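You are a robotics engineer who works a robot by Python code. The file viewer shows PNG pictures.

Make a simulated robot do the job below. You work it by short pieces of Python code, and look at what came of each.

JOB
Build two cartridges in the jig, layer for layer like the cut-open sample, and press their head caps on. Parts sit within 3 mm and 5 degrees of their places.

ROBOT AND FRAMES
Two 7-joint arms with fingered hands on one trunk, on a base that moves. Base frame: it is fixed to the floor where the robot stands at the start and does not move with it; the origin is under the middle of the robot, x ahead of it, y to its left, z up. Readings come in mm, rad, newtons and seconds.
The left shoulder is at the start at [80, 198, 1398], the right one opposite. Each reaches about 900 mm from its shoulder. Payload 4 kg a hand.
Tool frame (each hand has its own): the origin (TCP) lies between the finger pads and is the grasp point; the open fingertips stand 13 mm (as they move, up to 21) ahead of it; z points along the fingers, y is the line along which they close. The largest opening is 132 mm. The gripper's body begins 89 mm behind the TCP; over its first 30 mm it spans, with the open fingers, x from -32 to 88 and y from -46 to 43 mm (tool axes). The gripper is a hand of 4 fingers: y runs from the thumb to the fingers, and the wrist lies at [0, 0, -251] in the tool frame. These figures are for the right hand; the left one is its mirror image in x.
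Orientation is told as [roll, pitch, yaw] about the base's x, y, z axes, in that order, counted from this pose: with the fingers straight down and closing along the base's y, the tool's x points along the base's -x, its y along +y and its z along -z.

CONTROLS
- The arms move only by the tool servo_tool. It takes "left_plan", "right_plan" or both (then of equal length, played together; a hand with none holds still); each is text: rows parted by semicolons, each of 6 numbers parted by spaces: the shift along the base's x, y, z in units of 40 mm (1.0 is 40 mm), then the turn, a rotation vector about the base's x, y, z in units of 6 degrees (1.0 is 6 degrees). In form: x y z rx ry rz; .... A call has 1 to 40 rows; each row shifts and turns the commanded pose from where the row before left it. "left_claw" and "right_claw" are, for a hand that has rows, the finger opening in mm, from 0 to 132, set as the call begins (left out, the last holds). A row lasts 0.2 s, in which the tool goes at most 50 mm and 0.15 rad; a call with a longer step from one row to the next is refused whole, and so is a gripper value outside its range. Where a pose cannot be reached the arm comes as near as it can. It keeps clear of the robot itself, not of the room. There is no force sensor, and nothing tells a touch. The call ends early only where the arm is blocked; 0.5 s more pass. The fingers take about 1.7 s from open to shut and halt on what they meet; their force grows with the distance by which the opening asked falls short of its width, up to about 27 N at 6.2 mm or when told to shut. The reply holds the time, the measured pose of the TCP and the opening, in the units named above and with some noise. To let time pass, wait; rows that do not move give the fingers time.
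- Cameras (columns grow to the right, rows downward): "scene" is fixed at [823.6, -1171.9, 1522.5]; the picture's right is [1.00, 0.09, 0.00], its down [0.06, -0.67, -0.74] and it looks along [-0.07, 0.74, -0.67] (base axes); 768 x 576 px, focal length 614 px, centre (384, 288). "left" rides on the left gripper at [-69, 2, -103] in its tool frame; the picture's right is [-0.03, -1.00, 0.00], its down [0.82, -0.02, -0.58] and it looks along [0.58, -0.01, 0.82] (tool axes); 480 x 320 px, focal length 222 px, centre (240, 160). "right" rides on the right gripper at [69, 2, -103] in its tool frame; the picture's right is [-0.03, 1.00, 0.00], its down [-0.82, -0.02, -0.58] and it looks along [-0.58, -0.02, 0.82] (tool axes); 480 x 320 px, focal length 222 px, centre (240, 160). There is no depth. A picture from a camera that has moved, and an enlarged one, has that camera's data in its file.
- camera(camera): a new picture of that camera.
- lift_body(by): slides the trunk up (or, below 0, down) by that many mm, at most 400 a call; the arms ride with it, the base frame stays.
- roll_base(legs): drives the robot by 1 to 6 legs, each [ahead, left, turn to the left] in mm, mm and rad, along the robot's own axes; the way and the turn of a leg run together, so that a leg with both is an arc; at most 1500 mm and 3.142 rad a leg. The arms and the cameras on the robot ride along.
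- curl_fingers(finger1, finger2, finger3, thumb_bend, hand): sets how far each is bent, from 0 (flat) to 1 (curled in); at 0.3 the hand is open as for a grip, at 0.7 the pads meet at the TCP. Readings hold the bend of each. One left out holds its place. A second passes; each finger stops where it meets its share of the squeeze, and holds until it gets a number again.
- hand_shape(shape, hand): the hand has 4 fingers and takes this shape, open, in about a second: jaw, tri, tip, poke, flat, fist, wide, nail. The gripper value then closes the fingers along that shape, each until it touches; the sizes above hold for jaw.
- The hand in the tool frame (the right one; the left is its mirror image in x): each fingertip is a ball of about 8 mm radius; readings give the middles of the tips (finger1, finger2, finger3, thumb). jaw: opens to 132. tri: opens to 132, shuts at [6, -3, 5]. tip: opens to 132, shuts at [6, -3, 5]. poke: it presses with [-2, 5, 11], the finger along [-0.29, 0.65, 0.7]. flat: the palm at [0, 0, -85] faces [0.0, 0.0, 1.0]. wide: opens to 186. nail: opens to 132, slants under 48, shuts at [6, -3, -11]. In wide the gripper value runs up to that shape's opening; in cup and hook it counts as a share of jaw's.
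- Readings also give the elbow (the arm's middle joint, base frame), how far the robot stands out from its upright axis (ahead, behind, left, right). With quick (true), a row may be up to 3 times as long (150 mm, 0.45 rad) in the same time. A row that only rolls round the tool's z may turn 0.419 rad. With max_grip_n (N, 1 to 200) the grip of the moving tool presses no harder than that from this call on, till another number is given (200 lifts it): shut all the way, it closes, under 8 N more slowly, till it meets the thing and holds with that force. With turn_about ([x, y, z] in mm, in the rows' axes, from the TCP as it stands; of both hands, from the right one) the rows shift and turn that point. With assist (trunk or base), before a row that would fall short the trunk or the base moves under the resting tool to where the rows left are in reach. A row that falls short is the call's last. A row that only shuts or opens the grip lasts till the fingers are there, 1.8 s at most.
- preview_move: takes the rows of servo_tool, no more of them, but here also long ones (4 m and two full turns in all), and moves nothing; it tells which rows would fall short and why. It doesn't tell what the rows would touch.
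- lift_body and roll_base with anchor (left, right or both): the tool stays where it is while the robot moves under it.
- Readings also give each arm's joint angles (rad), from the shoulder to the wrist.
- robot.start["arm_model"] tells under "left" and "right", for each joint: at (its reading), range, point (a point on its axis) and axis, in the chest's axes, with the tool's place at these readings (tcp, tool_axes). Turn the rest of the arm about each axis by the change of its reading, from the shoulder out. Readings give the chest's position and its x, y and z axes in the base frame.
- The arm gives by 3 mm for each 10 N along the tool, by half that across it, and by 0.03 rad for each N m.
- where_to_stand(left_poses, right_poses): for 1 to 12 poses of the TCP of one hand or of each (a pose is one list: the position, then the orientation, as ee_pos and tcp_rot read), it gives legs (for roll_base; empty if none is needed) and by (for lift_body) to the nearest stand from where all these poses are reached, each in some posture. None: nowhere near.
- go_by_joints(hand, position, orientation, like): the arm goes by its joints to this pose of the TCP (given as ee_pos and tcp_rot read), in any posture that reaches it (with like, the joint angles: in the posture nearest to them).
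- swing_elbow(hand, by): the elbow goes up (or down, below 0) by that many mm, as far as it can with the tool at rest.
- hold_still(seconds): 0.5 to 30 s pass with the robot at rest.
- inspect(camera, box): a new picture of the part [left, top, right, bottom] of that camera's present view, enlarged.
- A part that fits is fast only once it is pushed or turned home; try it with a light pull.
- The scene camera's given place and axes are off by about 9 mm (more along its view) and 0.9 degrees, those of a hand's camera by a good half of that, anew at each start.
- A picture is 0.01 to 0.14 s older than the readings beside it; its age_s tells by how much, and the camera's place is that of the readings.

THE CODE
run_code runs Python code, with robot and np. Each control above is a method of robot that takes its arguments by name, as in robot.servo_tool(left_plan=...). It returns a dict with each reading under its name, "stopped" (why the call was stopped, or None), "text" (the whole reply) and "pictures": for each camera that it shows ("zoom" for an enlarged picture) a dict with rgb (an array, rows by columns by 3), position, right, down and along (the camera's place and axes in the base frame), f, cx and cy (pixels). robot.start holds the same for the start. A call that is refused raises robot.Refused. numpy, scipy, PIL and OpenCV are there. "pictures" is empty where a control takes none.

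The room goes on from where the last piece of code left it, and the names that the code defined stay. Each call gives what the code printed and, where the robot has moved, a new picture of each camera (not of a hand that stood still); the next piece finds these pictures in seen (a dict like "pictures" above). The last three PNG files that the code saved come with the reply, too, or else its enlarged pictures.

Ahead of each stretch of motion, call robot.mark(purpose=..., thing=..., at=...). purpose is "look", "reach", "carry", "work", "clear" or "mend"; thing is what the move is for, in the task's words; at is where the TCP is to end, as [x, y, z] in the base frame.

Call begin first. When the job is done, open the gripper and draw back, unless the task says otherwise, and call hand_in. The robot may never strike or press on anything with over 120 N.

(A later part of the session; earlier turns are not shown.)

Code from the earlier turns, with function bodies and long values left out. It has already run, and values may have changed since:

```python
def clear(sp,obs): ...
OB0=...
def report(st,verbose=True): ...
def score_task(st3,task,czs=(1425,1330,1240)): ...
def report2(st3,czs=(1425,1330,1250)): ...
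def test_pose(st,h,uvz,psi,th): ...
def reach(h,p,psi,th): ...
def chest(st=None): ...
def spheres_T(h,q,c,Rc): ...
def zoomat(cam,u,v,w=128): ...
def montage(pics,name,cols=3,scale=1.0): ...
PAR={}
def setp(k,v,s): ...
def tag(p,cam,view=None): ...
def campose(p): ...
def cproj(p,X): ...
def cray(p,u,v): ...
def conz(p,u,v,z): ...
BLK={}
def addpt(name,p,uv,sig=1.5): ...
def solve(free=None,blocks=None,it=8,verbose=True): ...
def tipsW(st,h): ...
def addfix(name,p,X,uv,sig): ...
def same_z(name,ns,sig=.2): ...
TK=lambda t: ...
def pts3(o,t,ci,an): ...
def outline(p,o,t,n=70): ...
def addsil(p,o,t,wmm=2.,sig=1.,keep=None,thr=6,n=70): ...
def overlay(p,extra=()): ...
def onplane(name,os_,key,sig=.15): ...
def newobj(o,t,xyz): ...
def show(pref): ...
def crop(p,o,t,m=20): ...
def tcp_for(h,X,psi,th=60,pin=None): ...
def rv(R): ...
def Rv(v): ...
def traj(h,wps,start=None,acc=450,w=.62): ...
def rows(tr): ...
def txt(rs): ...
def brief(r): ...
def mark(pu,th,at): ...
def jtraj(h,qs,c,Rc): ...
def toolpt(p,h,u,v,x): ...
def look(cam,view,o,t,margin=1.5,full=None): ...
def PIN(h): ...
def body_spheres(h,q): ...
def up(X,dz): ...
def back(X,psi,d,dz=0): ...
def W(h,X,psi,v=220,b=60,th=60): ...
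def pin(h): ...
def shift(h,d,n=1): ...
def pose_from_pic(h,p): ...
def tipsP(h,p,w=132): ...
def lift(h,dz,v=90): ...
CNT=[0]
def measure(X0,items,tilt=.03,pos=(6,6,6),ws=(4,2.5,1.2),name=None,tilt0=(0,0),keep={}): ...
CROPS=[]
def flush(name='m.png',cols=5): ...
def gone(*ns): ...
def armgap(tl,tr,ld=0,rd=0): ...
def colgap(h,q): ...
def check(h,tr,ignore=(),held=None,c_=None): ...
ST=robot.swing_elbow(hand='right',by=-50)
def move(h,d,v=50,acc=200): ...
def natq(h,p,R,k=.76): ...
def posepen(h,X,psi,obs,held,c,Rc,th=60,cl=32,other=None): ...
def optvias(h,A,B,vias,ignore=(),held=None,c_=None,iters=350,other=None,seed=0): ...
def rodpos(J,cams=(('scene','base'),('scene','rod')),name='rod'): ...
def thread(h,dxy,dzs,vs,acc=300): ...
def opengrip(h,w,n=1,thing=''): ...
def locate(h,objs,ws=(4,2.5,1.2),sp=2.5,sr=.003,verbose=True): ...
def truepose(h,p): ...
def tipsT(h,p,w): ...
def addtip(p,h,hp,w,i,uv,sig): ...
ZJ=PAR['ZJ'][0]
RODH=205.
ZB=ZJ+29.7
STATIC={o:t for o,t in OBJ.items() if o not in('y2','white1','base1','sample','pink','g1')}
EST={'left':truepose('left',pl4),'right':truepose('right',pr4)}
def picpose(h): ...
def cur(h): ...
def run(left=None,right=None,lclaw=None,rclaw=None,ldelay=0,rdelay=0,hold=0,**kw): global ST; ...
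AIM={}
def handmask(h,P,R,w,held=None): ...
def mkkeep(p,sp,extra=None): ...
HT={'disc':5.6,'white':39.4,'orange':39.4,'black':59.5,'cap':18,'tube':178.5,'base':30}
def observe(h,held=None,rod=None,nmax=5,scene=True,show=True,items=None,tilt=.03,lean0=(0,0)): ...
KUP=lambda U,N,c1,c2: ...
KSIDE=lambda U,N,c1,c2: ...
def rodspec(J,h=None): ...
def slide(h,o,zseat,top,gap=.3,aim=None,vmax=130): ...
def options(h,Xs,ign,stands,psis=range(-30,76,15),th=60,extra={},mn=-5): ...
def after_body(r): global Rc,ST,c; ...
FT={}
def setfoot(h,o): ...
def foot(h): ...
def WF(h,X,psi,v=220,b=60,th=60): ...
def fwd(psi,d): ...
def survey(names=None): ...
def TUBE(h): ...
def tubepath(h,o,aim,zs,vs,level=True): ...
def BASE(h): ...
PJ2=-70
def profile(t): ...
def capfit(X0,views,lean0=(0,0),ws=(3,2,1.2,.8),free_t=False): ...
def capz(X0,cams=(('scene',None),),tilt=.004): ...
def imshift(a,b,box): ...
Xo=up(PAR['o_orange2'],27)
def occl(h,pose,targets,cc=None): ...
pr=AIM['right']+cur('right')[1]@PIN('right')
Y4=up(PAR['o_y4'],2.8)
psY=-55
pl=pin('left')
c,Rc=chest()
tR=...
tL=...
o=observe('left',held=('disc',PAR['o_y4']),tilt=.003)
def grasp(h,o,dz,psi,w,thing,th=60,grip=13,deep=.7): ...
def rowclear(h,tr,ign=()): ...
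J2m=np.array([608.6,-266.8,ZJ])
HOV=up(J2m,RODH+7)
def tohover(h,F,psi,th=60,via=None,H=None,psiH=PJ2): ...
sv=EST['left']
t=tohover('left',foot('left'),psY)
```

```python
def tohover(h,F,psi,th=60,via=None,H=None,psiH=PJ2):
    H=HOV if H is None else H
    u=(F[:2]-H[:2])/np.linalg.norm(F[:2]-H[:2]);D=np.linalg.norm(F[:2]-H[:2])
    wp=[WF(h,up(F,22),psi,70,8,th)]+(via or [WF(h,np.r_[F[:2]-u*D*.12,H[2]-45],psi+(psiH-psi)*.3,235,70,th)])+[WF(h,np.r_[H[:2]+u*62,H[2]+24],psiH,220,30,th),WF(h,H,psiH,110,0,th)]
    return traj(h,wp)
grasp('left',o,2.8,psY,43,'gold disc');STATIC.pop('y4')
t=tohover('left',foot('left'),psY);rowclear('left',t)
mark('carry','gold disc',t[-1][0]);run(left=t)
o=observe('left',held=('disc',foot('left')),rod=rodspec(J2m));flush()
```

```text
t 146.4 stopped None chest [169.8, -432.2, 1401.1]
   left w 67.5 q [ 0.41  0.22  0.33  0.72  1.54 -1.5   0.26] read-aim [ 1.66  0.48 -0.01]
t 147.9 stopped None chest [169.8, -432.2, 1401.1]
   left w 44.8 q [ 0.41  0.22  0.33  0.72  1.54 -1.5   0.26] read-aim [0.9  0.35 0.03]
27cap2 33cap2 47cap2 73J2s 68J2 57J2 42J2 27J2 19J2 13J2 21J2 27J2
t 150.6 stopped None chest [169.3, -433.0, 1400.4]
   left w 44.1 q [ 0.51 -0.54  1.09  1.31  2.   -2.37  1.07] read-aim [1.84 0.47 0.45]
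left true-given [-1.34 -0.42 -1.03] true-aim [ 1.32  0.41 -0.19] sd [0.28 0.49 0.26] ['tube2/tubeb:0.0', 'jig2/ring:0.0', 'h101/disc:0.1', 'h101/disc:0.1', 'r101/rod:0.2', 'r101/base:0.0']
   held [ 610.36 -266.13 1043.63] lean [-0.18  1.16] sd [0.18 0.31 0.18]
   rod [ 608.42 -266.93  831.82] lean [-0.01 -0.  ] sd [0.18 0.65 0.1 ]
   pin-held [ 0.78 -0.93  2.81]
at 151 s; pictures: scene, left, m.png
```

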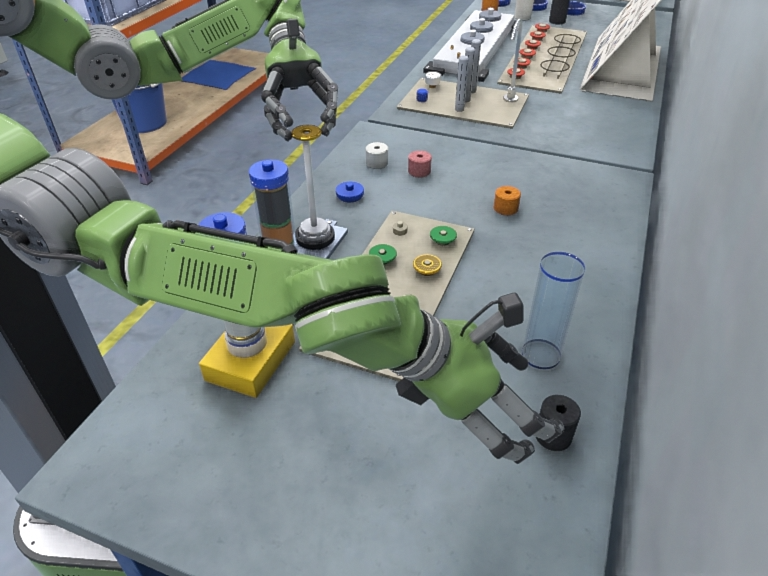

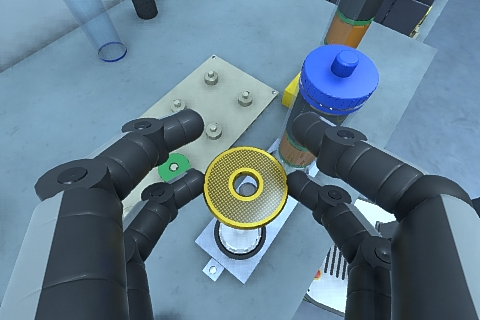

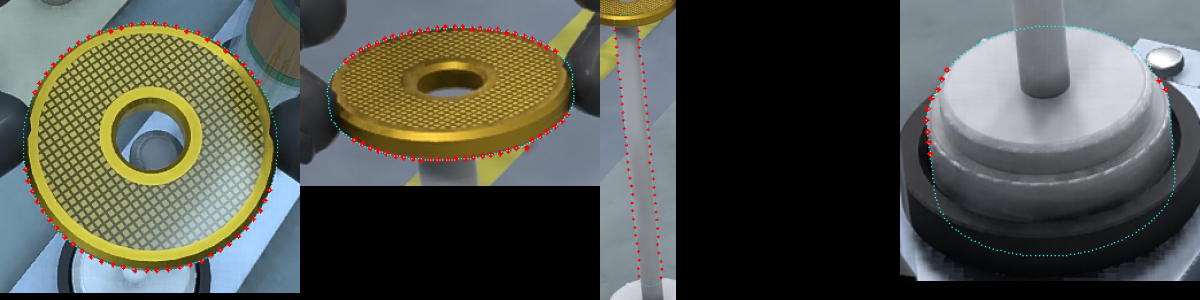

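```python
setfoot('left',o);t=slide('left',o,ZB,ZJ+RODH);rowclear('left',t,('J2','J2s'))
mark('carry','gold disc',t[-1][0]);run(left=t)
o=observe('left',held=('disc',foot('left')),scene=True);flush()
Xw=up(PAR['o_white2'],27);options('left',[Xw,back(Xw,-25,22,12)],['white2'],[(0,0,1400)],psis=range(-55,6,10))
```

```text
53J1s 51J1s 49J1s 46J1s 44J1s 44J1s 44J1s 44J1s 43J1s 43J1s 43J1s 43J1s 43J1s
t 153.6 stopped None chest [169.4, -433.0, 1400.4]
   left w 43.7 q [ 0.51 -0.3   0.64  1.06  1.7  -2.    0.43] read-aim [-1.7   0.4   0.01]
left true-given [-0.29 -1.01 -0.21] true-aim [-1.15 -0.09 -0.17] sd [0.21 0.23 0.17] ['g3/disc:0.1', 'y3/disc:0.2', 'jig1/ring:0.1', 'h102/disc:0.2', 'h102/disc:0.1']
   held [ 607.73 -266.95  861.71] lean [-0.11  0.55] sd [0.15 0.15 0.19]
   pin-held [ 0.35 -0.99  2.74]
   60 (0, 0, 1400) -35:42pi/L626/1.6-1.7/0.2 -25:50pi/L598/1.5-1.6/0.3 -15:53ca/L573/1.3-1.4/0.4 -5:47ca/L550/1.1-1.1/0.4 5:39ca/L533/0.8-0.9/0.5
at 154 s; pictures: scene, left, m.png
```

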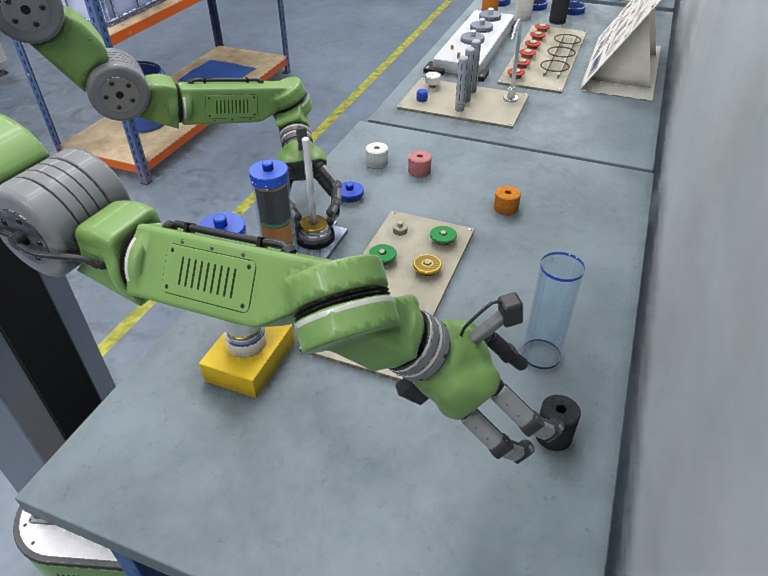

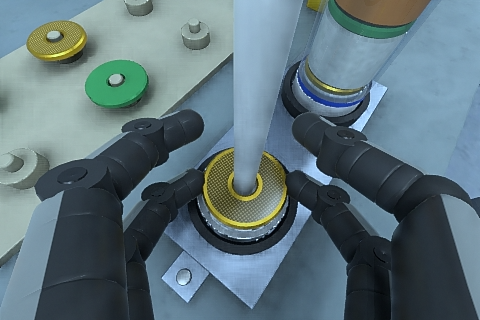

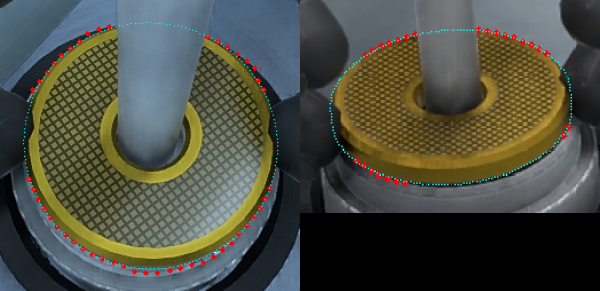

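```python
def stack2(top):
    u,v,r,_=OB0['J2s'];OB0['J2s']=(u,v,26,top)
stack2(868);psW=-25
def leave(h,psi=PJ2,d=58,dz=30,th=60,b=30): return W(h,back(pin(h),psi,d,dz),psi,160,b,th)
t=traj('left',[leave('left',dz=38),W('left',back(Xw,psW,75,75),psW,235,60),W('left',back(Xw,psW,24,14),psW,130,0)])
rowclear('left',t);check('left',t,ignore=('J2s','white2'))
```

```text
8J2s 9J2s 19J2s 38J2 48cap2 45cap2 49cap2 65cap2 57white2 61white2 56white2 36white2 19white2 14white2
left 13 rows; least clearance 24 J2 at 0 held (999, None)
   every row is in reach
   col 58 57 52 51 51 55 65 73 81 90 99 105 112 115 
   q2 -0.3 -0.4 -0.3 -0.2 -0.1 0.0 0.1 0.1 | q5 1.7 1.7 1.8 1.8 1.7 1.6 1.6 1.6 | q6 -2.0 -2.1 -2.3 -2.2 -2.0 -1.8 -1.6 -1.6
at 154 s; pictures: scene
```

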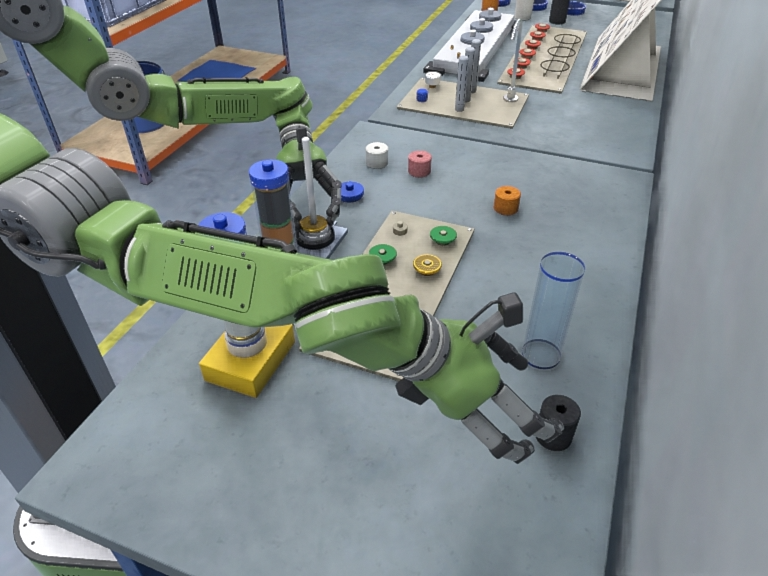

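```python
opengrip('left',68,thing='gold disc')
t=traj('left',[leave('left',dz=38),W('left',back(Xw,psW,75,75),psW,235,60),W('left',back(Xw,psW,24,14),psW,130,0)])
mark('reach','white block',t[-1][0]);run(left=t)
o=observe('left',held=('white',PAR['o_white2']),tilt=.003);print(PAR['o_white2']);flush()
```

```text
t 154.6 stopped None chest [169.5, -433.0, 1400.4]
   left w 66.8 q [ 0.51 -0.3   0.64  1.06  1.7  -2.    0.43] read-aim [-0.65  0.52  0.22]
t 157.6 stopped None chest [168.9, -430.3, 1400.7]
   left w 67.1 q [ 0.99  0.14  0.45  0.74  1.56 -1.59  0.31] read-aim [-0.93  0.82 -1.59]
left true-given [ 0.12 -0.85 -0.18] true-aim [-0.93  0.44 -0.87] sd [0.4  0.33 0.28] ['cap2/cap:0.1', 'h103/white:0.1', 'h103/white:0.1']
   held [696.06  30.45 821.87] lean [-0.02  0.02] sd [0.13 0.3  0.18]
   pin-held [-22.65  10.92  39.99]
[696.07  30.71 821.73]
at 158 s; pictures: scene, left, m.png
```

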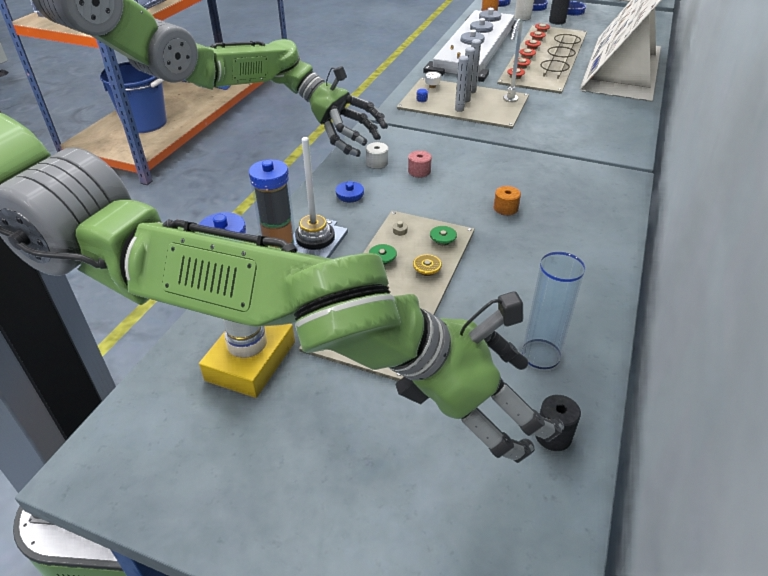

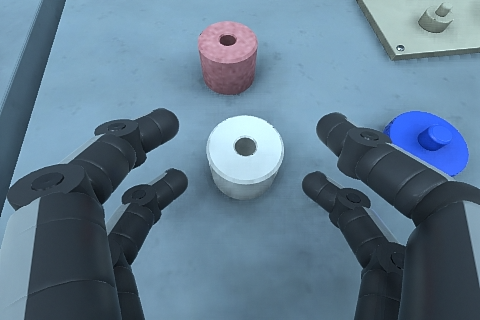

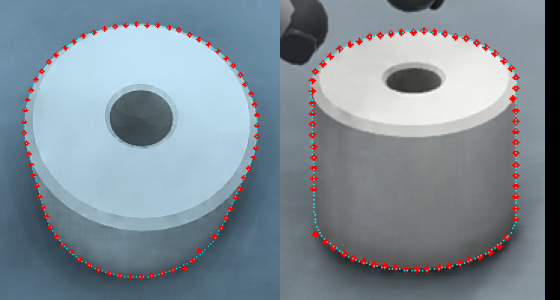

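```python
def dry(h,o,dz,psi,th=60,f=None,held=(26,30)):
    sv=EST[h];EST[h]=tcp_for(h,o['held'][:3]+[0,0,dz]+fwd(psi,.7),psi,th);setfoot(h,o)
    t=f();check(h,t,held=held);rowclear(h,t);EST[h]=sv;return t
gone('white2')
t=dry('left',o,27,psW,f=lambda:tohover('left',foot('left'),psW),held=(26,27))
cg=min(colgap('left',natq('left',Rc.T@(p-c),Rc.T@R)) for p,R in t)
if cg>10:
    grasp('left',o,27,psW,43,'white block');STATIC.pop('white2')
    t=tohover('left',foot('left'),psW);mark('carry','white block',t[-1][0]);run(left=t)
    o=observe('left',held=('white',foot('left')),rod=rodspec(J2m));flush()
```

```text
left 14 rows; least clearance 40 J2 at 13 held (7, 'J2')
   every row is in reach
   col 125 121 115 109 103 99 93 85 77 70 66 57 46 36 32 
   q2 0.2 0.1 0.0 -0.0 -0.2 -0.3 -0.4 -0.5 -0.5 | q5 1.5 1.5 1.6 1.8 2.0 2.3 2.2 2.1 2.1 | q6 -1.5 -1.5 -1.8 -2.2 -2.4 -2.6 -2.6 -2.4 -2.4
49pink 53pink 62pink 72cap2 101cap2 136cap2 165cap2 150J2 118J2 89J2 68J2 53J2 44J2 40J2 40J2
t 158.7 stopped None chest [169.1, -430.3, 1400.7]
   left w 67.1 q [ 0.93  0.19  0.39  0.69  1.54 -1.49  0.26] read-aim [ 0.8  -0.22  0.35]
t 160.2 stopped None chest [168.8, -430.4, 1400.7]
   left w 44.0 q [ 0.93  0.19  0.39  0.7   1.54 -1.49  0.27] read-aim [ 0.05 -0.04  0.55]
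t 163.7 stopped None chest [168.5, -431.5, 1397.2]
   left w 43.7 q [ 0.5  -0.56  1.19  1.31  2.04 -2.42  1.17] read-aim [ 0.82 -0.65  0.02]
left true-given [ 0.69 -0.21 -0.88] true-aim [ 1.44 -0.83  0.28] sd [0.26 0.46 0.27] ['tube2/tubeb:0.1', 'jig2/ring:0.1', 'black2/black:0.0', 'h104/white:0.1', 'h104/white:0.2', 'r104/rod:0.2', 'r104/base:0.1']
   held [ 609.99 -267.15 1043.89] lean [0.17 0.36] sd [0.18 0.32 0.19]
   rod [ 607.39 -266.77  831.82] lean [0. 0.] sd [0.19 0.69 0.1 ]
   pin-held [ 0.46 -1.38 27.58]
at 164 s; pictures: scene, left, m.png
```

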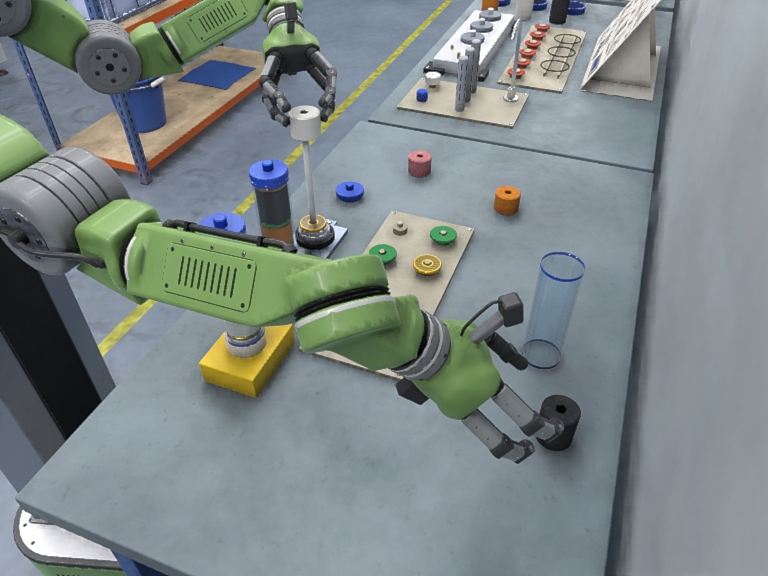

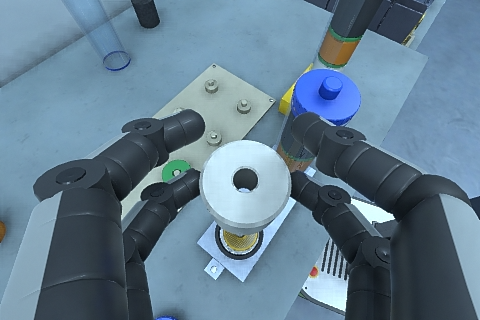

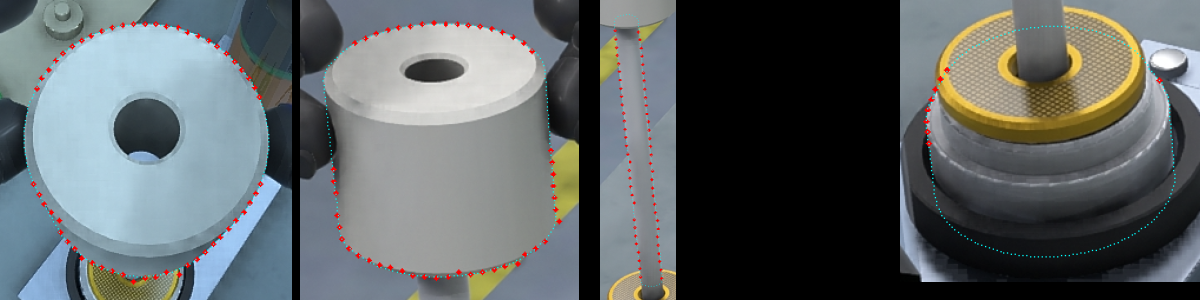

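```python
v='x104'
def rodfit(h,v,held=None,n=1):
    CNT[0]+=1;o='r%d'%CNT[0];setp('o_'+o,[*J2m,0,0],[2,2,.1,.001,.001])
    P,R=cur(h);sp=handmask(h,P,R,ST[h+'_width'])
    if held is not None: sp=np.vstack([sp]+[[*up(held[1],z),28] for z in np.linspace(0,HT[held[0]],8)])
    Sf=tag(robot.camera(camera='scene')['pictures']['scene'],'scene');full=tag(robot.camera(camera=h)['pictures'][h],h,v)
    L=[(look('scene',None,o,'rod',full=Sf),'rod',KSIDE,None),(look('scene',None,o,'base',full=Sf),'base',lambda U,N,c1,c2:(np.abs(N[:,0])>.75)&(N[:,1]>-.1),None),(look(h,v,o,'base',full=full),'base',None,sp)]
    for w in(2.5,1.5,1):
        ks=[addsil(p,o,t,w,keep=(ex if m is None else mkkeep(p,m,ex))) for p,t,ex,m in L];s=solve(free={'o_'+o},blocks=[k for k in ks if k in BLK],it=4)
    for k in ks: BLK.pop(k,None)
    CROPS.extend(crop(p,o,t) for p,t,_,_ in L);print('rod',PAR['o_'+o][:3],s['o_'+o][:3]);return PAR['o_'+o].copy()
r_=rodfit('left',v,('white',o['held'][:3]));flush()
montage([zoomat('scene',306,140,48),zoomat('scene',315,232,64),zoomat('left',243,235,110)],'z.png',3,.7)
```

```text
rod [ 607.41 -266.66  831.82] [0.1  0.15 0.1 ]
at 164 s; pictures: m.png, z.png
```

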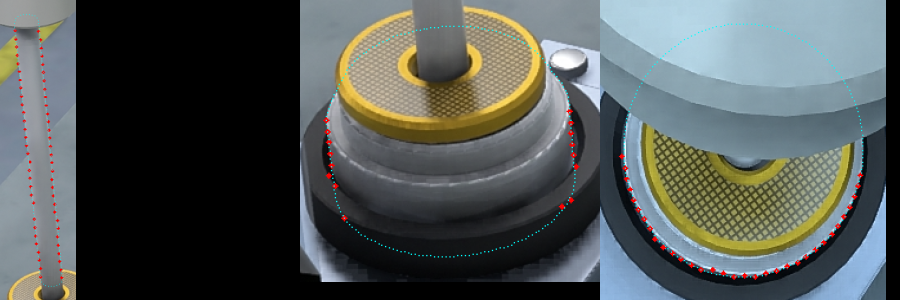

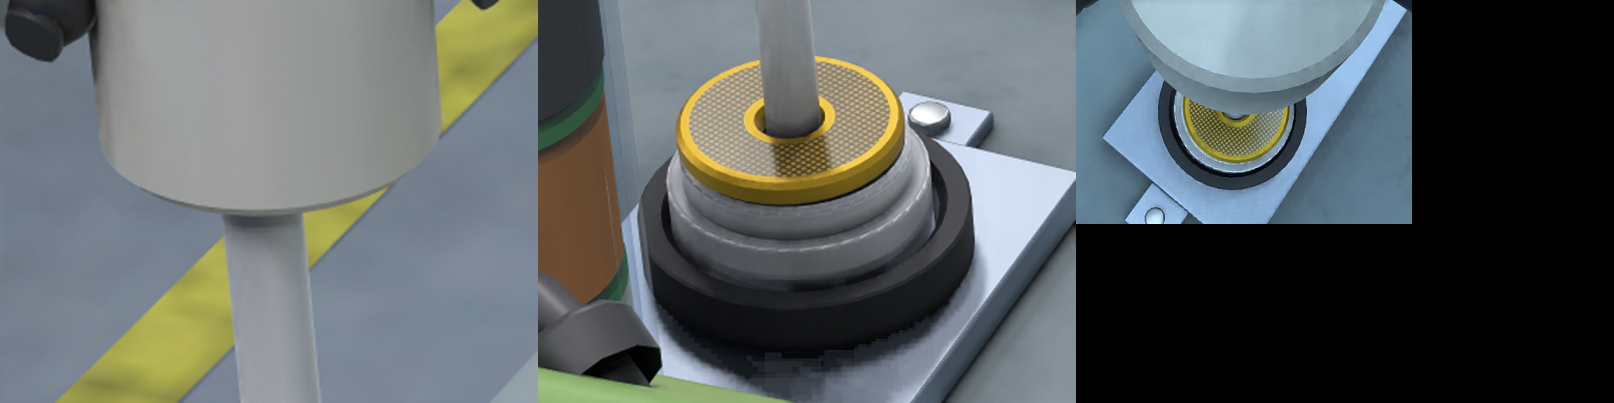

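```python
setfoot('left',o);t=slide('left',o,867.5,ZJ+RODH,aim=np.array([607.8,-266.7]));rowclear('left',t,('J2','J2s'))
mark('carry','white block',t[-1][0]);run(left=t)
o=observe('left',held=('white',foot('left')),scene=True);flush()
G3=up(PAR['o_g3'],2.8);stack2(908)
options('left',[G3,back(G3,-70,20,12)],[],[(0,0,1400)],psis=range(-85,-40,5))
```

```text
65J1s 64J1s 62J1s 59J1s 51J1s 44J1s 43J1s 43J1s 43J1s 43J1s 43J1s 43J1s 43J1s
t 166.5 stopped None chest [168.3, -431.6, 1397.3]
   left w 43.5 q [ 0.51 -0.37  0.74  1.13  1.74 -2.07  0.55] read-aim [-0.87  0.76  0.46]
left true-given [ 0.17 -0.35 -0.99] true-aim [-0.32  0.26 -0.05] sd [0.21 0.28 0.17] ['y3/disc:0.0', 'g3/disc:0.1', 'jig1/ring:0.2', 'jig2/ring:0.1', 'h106/white:0.3', 'h106/white:0.1']
   held [ 607.02 -265.65  867.32] lean [ 0.42 -2.48] sd [0.18 0.25 0.18]
   pin-held [ 0.92 -2.18 28.02]
   60 (0, 0, 1400) -85:28J2/L644/1.7-1.8/0.1 -80:25J2/L630/1.7-1.8/0.2 -75:22J2/L616/1.6-1.7/0.2 -70:20J2/L602/1.6-1.7/0.3 -65:19J2/L589/1.5-1.6/0.3 -60:19J2/L576/1.4-1.5/0.3 -55:11J2/L564/1.3-1.4/0.4 -50:4J2/L553/1.2-1.3/0.4 -45:-4J2/L542/1.1-1.2/0.4
at 167 s; pictures: scene, left, m.png
```

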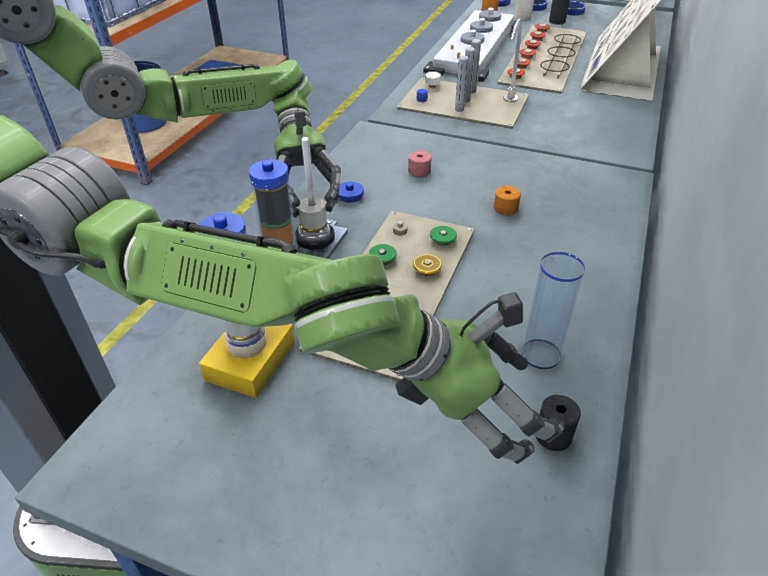

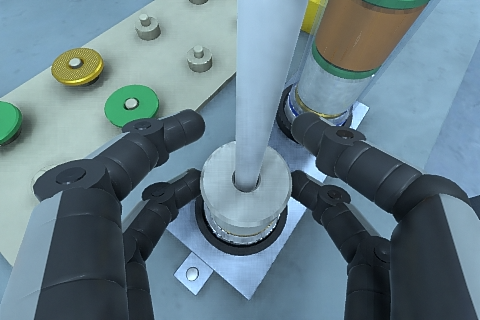

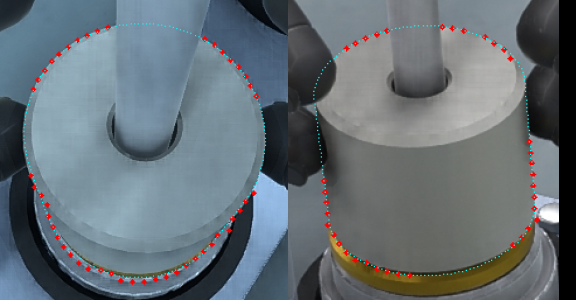

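```python
psG=-73
def pathg3(): return traj('left',[leave('left',d=62,dz=14,b=30),W('left',back(G3,psG,108,62),psG,235,55),W('left',back(G3,psG,18,12),psG,130,0)])
t=pathg3();rowclear('left',t);check('left',t,ignore=('J2s',))
```

```text
8J2s 9J2s 17J2s 25J2s 6J2s 16J2s 22J2s 22J2s 18J2s 20J2s 23J2s
left 10 rows; least clearance 8 J2 at 4 held (999, None)
   every row is in reach
   col 49 49 49 59 91 120 135 141 143 147 148 
   q2 -0.4 -0.4 -0.1 0.1 0.2 0.2 0.2 | q5 1.7 1.8 1.8 1.7 1.6 1.6 1.6 | q6 -2.0 -2.2 -2.2 -2.0 -1.8 -1.7 -1.7
at 167 s; pictures: scene
```

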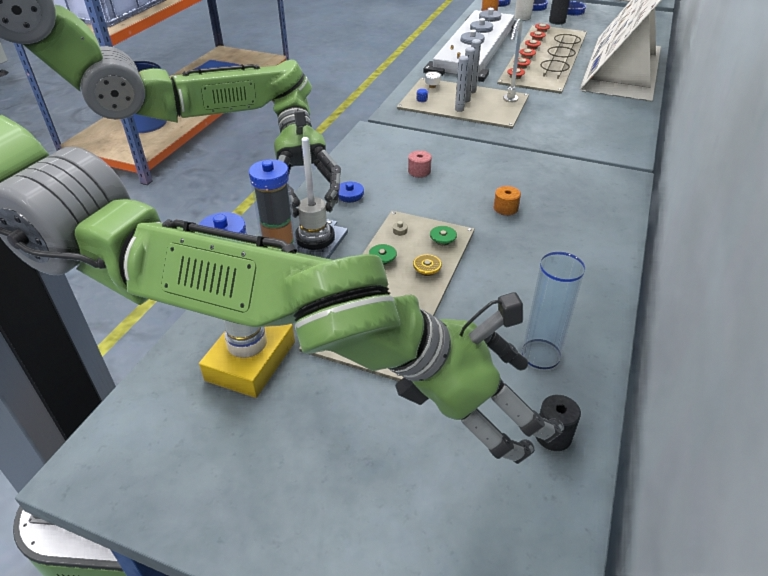

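```python
def fine(t,k=3):
    out=[]
    for a,b in zip(t[:-1],t[1:]):
        for s in np.arange(k)/k: out.append((a[0]+(b[0]-a[0])*s,Rv(rv(b[1]@a[1].T)*s)@a[1]))
    return out+[t[-1]]
def minclear(h,t,ign=(),skip=0):
    c,Rc=chest();obs={k:v for k,v in OB0.items() if k not in ign};r=[]
    for p,R in fine(t)[skip*3:]:
        q=natq(h,Rc.T@(p-c),Rc.T@R);r.append((-999,'noIK') if q is None else clear(spheres_T(h,q,c,Rc),obs))
    m=min(r);print('min clearance',round(m[0]),m[1],'at row',skip+r.index(m)/3);return m[0]
psG=-76
def pathg3(): return traj('left',[leave('left',d=74,dz=24,b=30),W('left',back(G3,psG,135,72)+[8,0,0],psG,235,55),W('left',back(G3,psG,18,12),psG,150,0)])
t=pathg3();rowclear('left',t)
if minclear('left',t,skip=2)>13:
    opengrip('left',68,thing='white block')
    t=pathg3();mark('reach','green disc',t[-1][0]);run(left=t)
    o=observe('left',held=('disc',PAR['o_g3']),tilt=.003,scene=False);print(PAR['o_g3']);flush()
```

```text
8J2s 9J2s 17J2s 37J2s 30J2 32J2s 42J2s 40J2s 32J2s 25J2s 24J2s 25J2s
min clearance 18 J2s at row 2.0
t 167.7 stopped None chest [168.4, -431.6, 1397.2]
   left w 67.4 q [ 0.51 -0.38  0.74  1.13  1.73 -2.07  0.55] read-aim [-0.57  0.35  0.38]
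t 170.5 stopped None chest [168.8, -432.5, 1403.5]
   left w 68.3 q [ 0.29  0.32  0.32  0.6   1.6  -1.76  0.22] read-aim [ 0.34  0.26 -2.39]
left true-given [-0.53 -1.09  0.34] true-aim [-0.03 -0.38 -2.  ] sd [0.32 0.34 0.54] ['y3/disc:0.0', 'h107/disc:0.1']
   held [ 739.73 -319.37  841.52] lean [ 0.   -0.01] sd [0.32 0.4  0.53]
   pin-held [-4.34 17.05 12.85]
[ 739.71 -319.4   841.58]
at 170 s; pictures: scene, left, m.png
```

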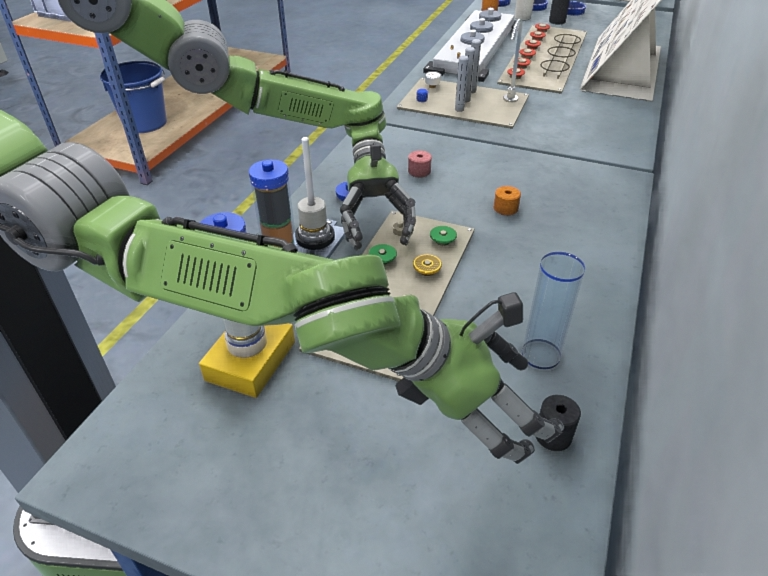

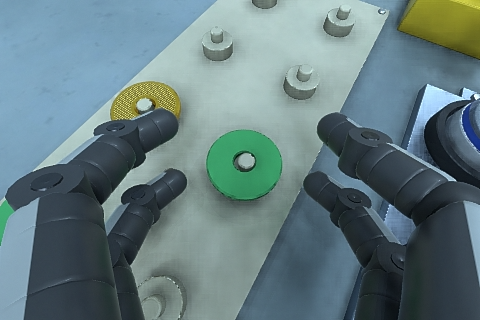

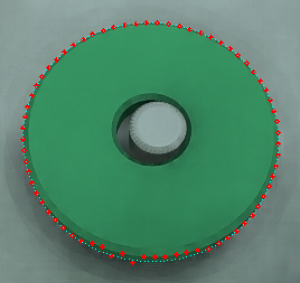

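```python
def grasp2(h,o,typ,dz,psi,w,thing,th=60,grip=13,deep=.7,tol=1.3,scene=False):
    X=o['held'][:3]+[0,0,dz]+fwd(psi,deep)
    tr=traj(h,[W(h,X,psi,60,0,th)],acc=300);mark('reach',thing,tr[-1][0]);run(**{h:tr})
    o2=observe(h,held=(typ,o['held'][:3]),tilt=.003,scene=scene,show=False);e=pin(h)-o2['held'][:3]-[0,0,dz]-fwd(psi,deep)
    f=fwd(psi,1);ee=np.array([e@f,e@np.array([-f[1],f[0],0]),e[2]]);print('pinch error along, across, up',ee)
    if abs(ee[2])>tol or abs(ee[0])>1.5 or abs(ee[1])>2.5: return None,o2
    run(**{h:shift(h,[0,0,0],1),h[0]+'claw':w},max_grip_n=grip);setfoot(h,o2);return True,o2
J2m=np.array([607.4,-266.7,ZJ]);HOV=up(J2m,RODH+7)+[-.8,0,0]
def cg3():
    F=foot('left')
    return tohover('left',F,psG,via=[WF('left',np.r_[F[:2]+[-2,8],HOV[2]-25],psG,235,70)])
t=dry('left',o,2.8,psG,f=cg3,held=(26,3));m=minclear('left',t)
if m>10:
    ok,o=grasp2('left',o,'disc',2.8,psG,43,'green disc')
    if ok:
        STATIC.pop('g3');t=cg3();mark('carry','green disc',t[-1][0]);run(left=t)
        o=observe('left',held=('disc',foot('left')),rod=rodspec(J2m));flush()
```

```text
left 11 rows; least clearance 23 J2 at 9 held (7, 'J2')
   every row is in reach
   col 171 164 155 142 132 121 104 76 56 44 35 31 
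   q2 0.4 0.3 0.1 -0.1 -0.4 -0.5 -0.5 | q5 1.6 1.6 1.7 1.8 1.9 2.0 2.0 | q6 -1.7 -1.7 -1.9 -2.1 -2.3 -2.4 -2.4
33J2s 33J2s 32J2s 36J2s 49J2 44J2 31J2 31J2 29J2 22J2 25J2 28J2
min clearance 23 J2 at row 9.333333333333334
t 171.5 stopped None chest [168.9, -432.7, 1403.5]
   left w 68.3 q [ 0.26  0.35  0.28  0.58  1.59 -1.69  0.18] read-aim [-0.68  0.13  1.74]
left true-given [-0.   -0.03 -0.02] true-aim [-0.65  0.34  2.22] sd [0.98 0.98 0.98] ['h108/disc:0.1']
   held [ 739.78 -318.67  842.09] lean [ 0. -0.] sd [1.   1.   1.02]
   pin-held [-0.48 -1.05  4.44]
pinch error along, across, up [ 0.2  -0.72  1.64]
at 171 s; pictures: scene, left, 1751_zoom.png
```

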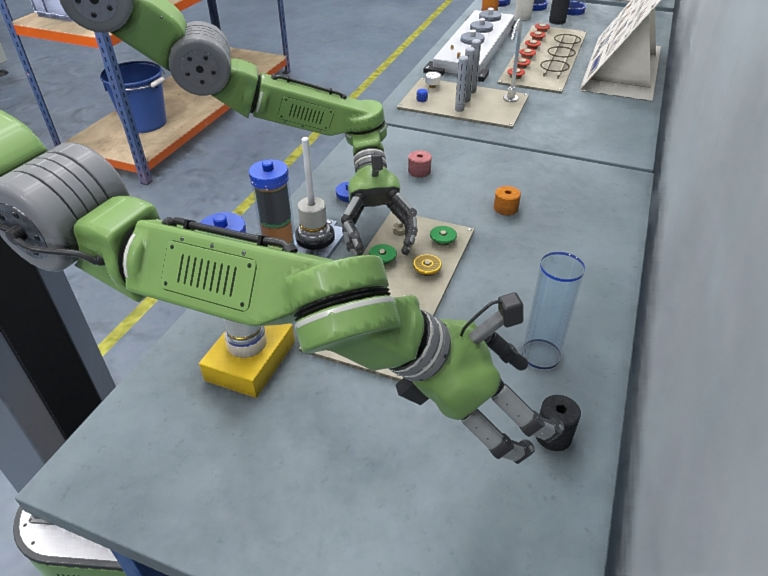

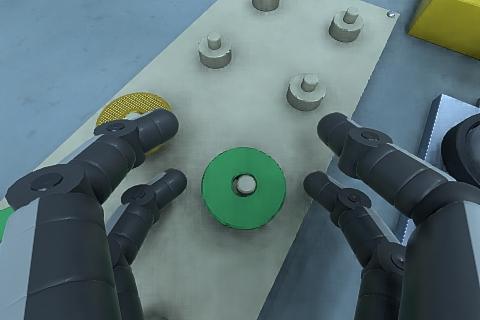

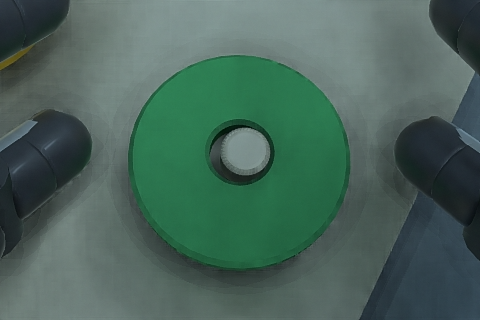

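```python
P0=cur('left')[0].copy();mark('reach','green disc',P0+[0,0,-1.6])
run(left=shift('left',[0,0,-1.6],1));run(left=shift('left',[0,0,0],1),lclaw=43,max_grip_n=13)
EST['left']=(P0+[0,0,-1.6],cur('left')[1]);setfoot('left',o)
STATIC.pop('g3');t=cg3();mark('carry','green disc',t[-1][0]);run(left=t)
o=observe('left',held=('disc',foot('left')),rod=rodspec(J2m));flush()
```

```text
t 172.5 stopped None chest [169.0, -432.7, 1403.5]
   left w 68.3 q [ 0.26  0.35  0.28  0.58  1.59 -1.69  0.18] read-aim [-0.03 -0.36 -0.15]
t 174.0 stopped None chest [168.9, -432.6, 1403.5]
   left w 42.4 q [ 0.26  0.35  0.28  0.58  1.59 -1.69  0.18] read-aim [-0.01 -0.17  0.12]
t 176.9 stopped None chest [168.4, -431.9, 1402.5]
   left w 42.7 q [ 0.51 -0.56  1.11  1.31  1.99 -2.37  1.07] read-aim [-0.34 -1.52  0.5 ]
left true-given [ 0.75 -0.63 -0.06] true-aim [ 0.4  -2.2   0.27] sd [0.28 0.49 0.27] ['tube2/tubeb:0.0', 'jig2/ring:0.0', 'h109/disc:0.1', 'h109/disc:0.0', 'r109/rod:0.2', 'r109/base:0.1']
   held [ 605.79 -269.13 1043.48] lean [-0.24  0.17] sd [0.18 0.31 0.18]
   rod [ 607.38 -266.79  831.82] lean [-0. -0.] sd [0.2  0.71 0.1 ]
   pin-held [ 0.77 -0.85  3.46]
at 177 s; pictures: scene, left, m.png
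```

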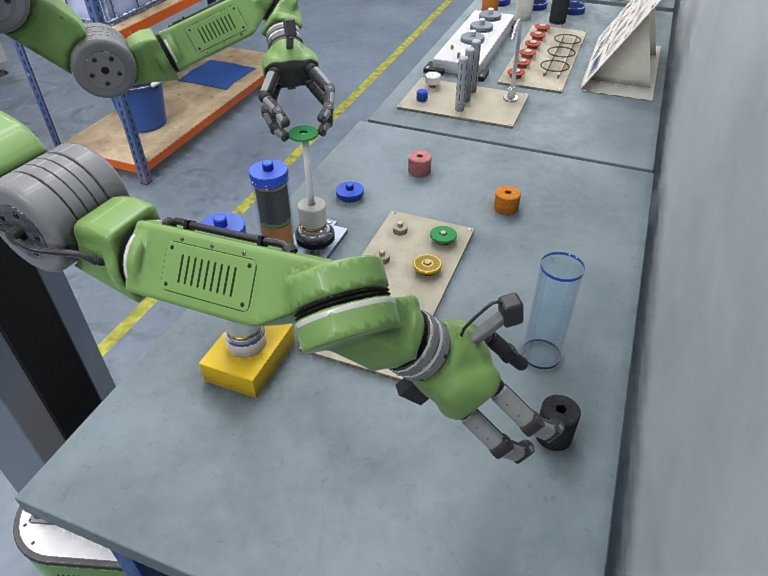

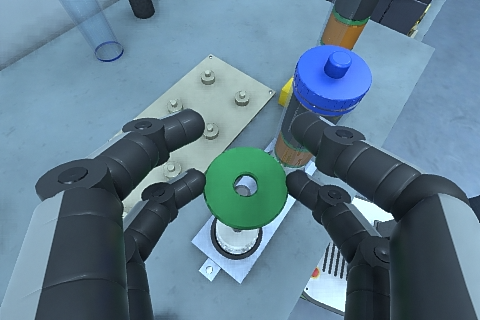

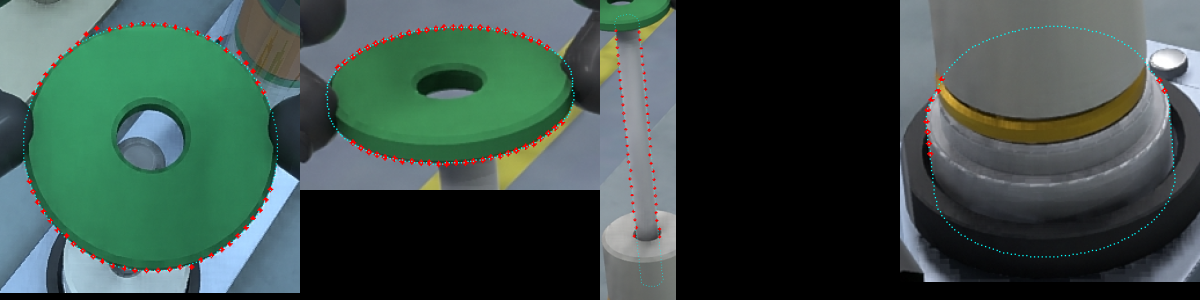

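```python
setfoot('left',o);t=slide('left',o,907.6,ZJ+RODH,aim=np.array([607.6,-266.8]));rowclear('left',t,('J2','J2s'))
mark('carry','green disc',t[-1][0]);run(left=t)
o=observe('left',held=('disc',foot('left')),scene=True);flush();stack2(914)
c,Rc=chest();Xk=up(PAR['o_black2'],44)
for th in (44,42):
    options('right',[Xk,back(Xk,20,22,14)],['black2'],[(0,0,1290),(0,0,1275),(0,0,1260)],psis=range(12,28,3),th=th)
    options('right',[up(J2m,RODH+7+46),np.r_[J2m[:2],958.9+46]],['J2','J2s'],[(0,0,1400)],psis=range(30,61,5),th=th)
options('left',[Xo,back(Xo,-15,24,14)],['orange2'],[(0,0,1275),(0,0,1260)],psis=range(-30,0,5))
```

```text
51J1s 51J1s 49J1s 47J1s 44J1s 44J1s 44J1s 44J1s 44J1s 44J1s 44J1s
t 179.4 stopped None chest [168.3, -431.9, 1402.5]
   left w 42.8 q [ 0.51 -0.39  0.77  1.14  1.75 -2.1   0.59] read-aim [-0.62  1.38 -1.1 ]
left true-given [ 0.76 -0.07  0.01] true-aim [-0.05  1.14 -0.66] sd [0.24 0.27 0.2 ] ['y3/disc:0.1', 'jig1/ring:0.1', 'jig2/ring:0.1', 'g4/disc:0.2', 'h110/disc:0.5', 'h110/disc:0.2']
   held [ 607.55 -265.4   906.24] lean [ 0.62 -3.92] sd [0.16 0.17 0.16]
   pin-held [ 0.78 -1.13  4.45]
   44 (0, 0, 1290) 12:16sa/L639/0.8-1.0/1.4 15:21sa/L642/0.8-1.0/1.3 18:27sa/L645/0.8-1.0/1.2
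   44 (0, 0, 1275) 12:15sa/L634/0.9-1.1/1.4 15:20sa/L637/0.9-1.1/1.3 18:23sa/L640/0.9-1.1/1.2 21:28sa/L644/0.9-1.1/1.2
   44 (0, 0, 1260) 12:13sa/L629/0.9-1.1/1.4 15:17sa/L632/1.0-1.1/1.4 18:21sa/L635/1.0-1.1/1.3 21:25sa/L639/1.0-1.1/1.2 24:28sa/L644/0.9-1.2/1.1
   44 (0, 0, 1400) 30:14J1/L404/1.4-1.7/2.4 35:17J1/L400/1.4-1.7/2.3 40:20J1/L398/1.4-1.7/2.2 45:20J1/L397/1.4-1.7/2.1 50:19J1/L398/1.4-1.7/2.0 55:17J1/L400/1.4-1.7/1.9 60:15J1/L404/1.4-1.7/1.8
   42 (0, 0, 1290) 12:17sa/L643/0.8-1.0/1.4
   42 (0, 0, 1275) 12:15sa/L638/0.9-1.1/1.4 15:19sa/L641/0.9-1.1/1.3 18:24sa/L644/0.9-1.1/1.3
   42 (0, 0, 1260) 12:12sa/L633/1.0-1.1/1.5 15:16sa/L636/1.0-1.1/1.4 18:20sa/L640/1.0-1.2/1.3 21:24sa/L643/1.0-1.2/1.2
   42 (0, 0, 1400) 30:15J1/L407/1.5-1.8/2.4 35:18J1/L403/1.5-1.8/2.3 40:22J1/L401/1.4-1.8/2.2 45:23J1/L400/1.4-1.8/2.1 50:22J1/L401/1.4-1.8/2.0 55:20J1/L403/1.5-1.8/1.9 60:18J1/L407/1.5-1.8/1.8
   60 (0, 0, 1275) -25:69pi/L635/0.9-1.0/0.6 -20:73pi/L624/0.8-1.0/0.7 -15:75J2/L615/0.8-0.9/0.9 -10:65J2/L607/0.7-0.8/1.0 -5:56J2/L601/0.6-0.7/1.2
   60 (0, 0, 1260) -30:66pi/L641/1.0-1.1/0.6 -25:69pi/L629/0.9-1.1/0.7 -20:73pi/L618/0.9-1.0/0.8 -15:75J2/L608/0.8-0.9/0.9 -10:65J2/L600/0.7-0.9/1.1 -5:56J2/L594/0.7-0.8/1.2
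at 179 s; pictures: scene, left, m.png
```

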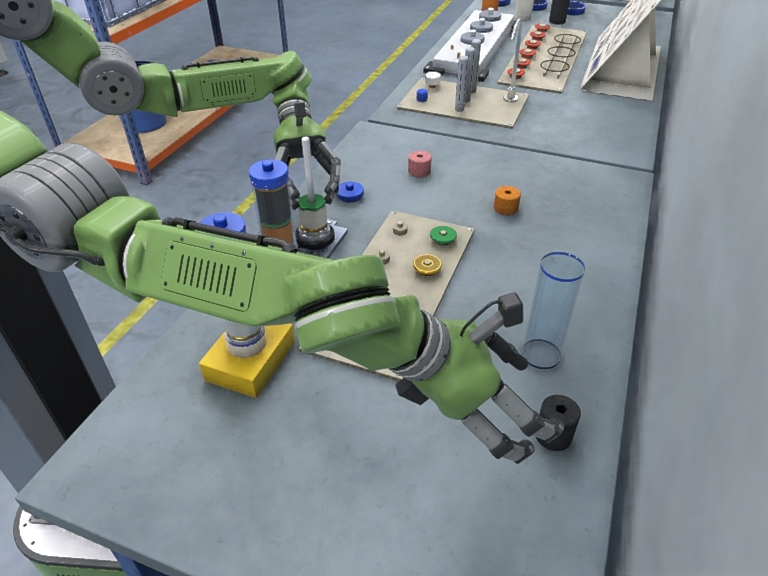

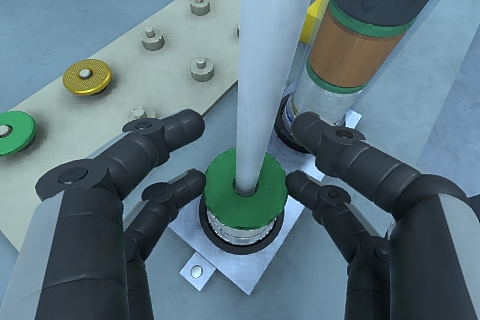

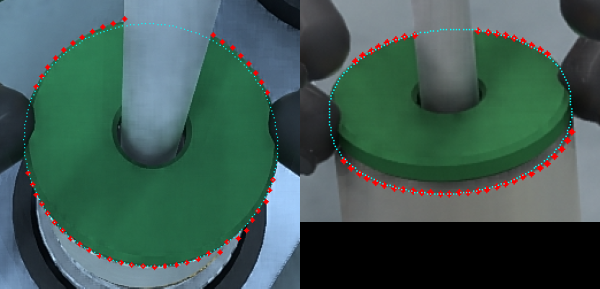

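```python
DZ=130;psO=-18;psK=18;thK=44
def pO(): return traj('left',[leave('left',d=62,dz=28,b=30),W('left',(790,-150,985),-42,235,90),W('left',back(Xo,psO,24,16+DZ),psO,220,0)])
def pK(): return traj('right',[W('right',back(Xk,psK,24,18+DZ),psK,150,0,thK)])
tL=pO();tR=pK();check('left',tL,ignore=('J2s',));minclear('left',tL,skip=2);check('right',tR);minclear('right',tR)
c,Rc=chest()
for h,t in(('left',tL),('right',tR)):
    p,R=t[-1];q=natq(h,Rc.T@(p-c),Rc.T@R);print(h,q,[clear(spheres_T(h,q,c-[0,0,d],Rc),OB0) for d in(0,60,DZ)])
```

```text
left 13 rows; least clearance 22 J2 at 4 held (999, None)
   every row is in reach
   col 48 48 45 48 62 74 87 103 119 135 153 169 182 186 
   q2 -0.4 -0.4 -0.3 -0.1 0.0 0.2 0.4 0.4 | q5 1.7 1.8 1.8 1.6 1.5 1.3 1.1 1.1 | q6 -2.1 -2.2 -2.2 -1.9 -1.6 -1.2 -1.0 -0.9
min clearance 19 J2s at row 2.0
right 6 rows; least clearance 79 tube2 at 6 held (999, None)
   every row is in reach
   col 190 191 196 203 210 218 220 
   q2 0.5 0.5 0.6 0.7 0.7 | q5 0.9 0.9 0.8 0.7 0.7 | q6 -1.3 -1.3 -1.2 -1.1 -1.1
min clearance 79 tube2 at row 6.0
left [ 0.33  0.45  0.49  0.61  1.07 -0.93  0.81] [(np.float64(123.86648886264064), 'J2'), (np.float64(72.50136451301893), 'orange2'), (np.float64(15.7547822886105), 'orange2')]
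right [ 0.18  0.72  0.4   0.5   0.71 -1.11  1.26] [(np.float64(78.57225481216085), 'tube2'), (np.float64(53.61040671255489), 'sample'), (np.float64(15.017360536864867), 'black2')]
at 179 s; pictures: scene
```

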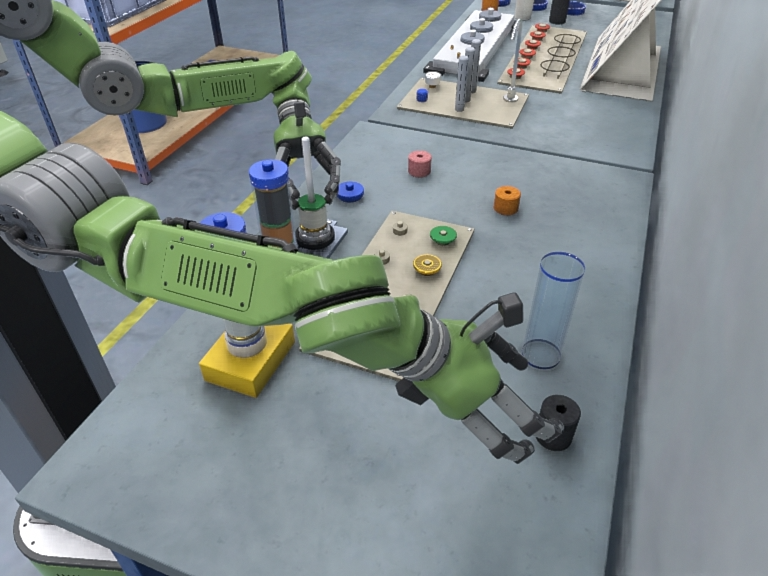

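```python
opengrip('left',68,thing='green disc')
tL=pO();tR=pK();mark('reach','orange block',tL[-1][0]-[0,0,DZ]);run(left=tL,right=tR,rdelay=len(tL)-len(tR))
oL=observe('left',held=('orange',PAR['o_orange2']),tilt=.003);oR=observe('right',held=('black',PAR['o_black2']),tilt=.003,scene=False);flush()
c,Rc=chest()
for h in('left','right'):
    q=np.array(ST[h+'_joint angles']);print(h,[clear(spheres_T(h,q,c-[0,0,DZ],Rc),{k:v for k,v in OB0.items() if k not in ig}) for ig in((),('black2','orange2'))])
```

```text
t 180.4 stopped None chest [168.2, -431.9, 1402.5]
   left w 67.0 q [ 0.52 -0.39  0.77  1.14  1.75 -2.1   0.59] read-aim [-0.66  0.68 -0.21]
t 183.6 stopped None chest [171.4, -432.0, 1403.6]
   left w 67.4 q [ 0.34  0.42  0.5   0.64  1.08 -0.96  0.81] read-aim [-1.86  2.76  0.6 ]
   right w 67.6 q [ 0.18  0.68  0.45  0.5   0.71 -1.11  1.26] read-aim [ 1.01 -1.27 -0.79]
left true-given [-0.46 -0.63  0.43] true-aim [-2.09  2.3   1.25] sd [0.62 0.43 0.46] ['tube2/tubeb:0.1', 'h111/orange:0.1', 'h111/orange:0.2']
   held [ 971.23 -126.36  821.54] lean [-0.05  0.01] sd [0.17 0.44 0.31]
   pin-held [-24.95   9.49 174.45]
right true-given [-0.49  0.19 -0.63] true-aim [ 0.75 -1.19 -0.89] sd [0.35 0.33 0.43] ['tube2/tubet:0.1', 'h112/black:0.0']
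   held [1002.43 -667.93  821.52] lean [-0.02 -0.01] sd [0.36 0.44 0.82]
   pin-held [-22.45  -8.83 191.3 ]
left [(np.float64(16.90584489054113), 'orange2'), (np.float64(73.57382811120281), 'pink')]
right [(np.float64(14.955864908100953), 'black2'), (np.float64(23.04543359399669), 'sample')]
at 184 s; pictures: scene, right, left, m.png
```

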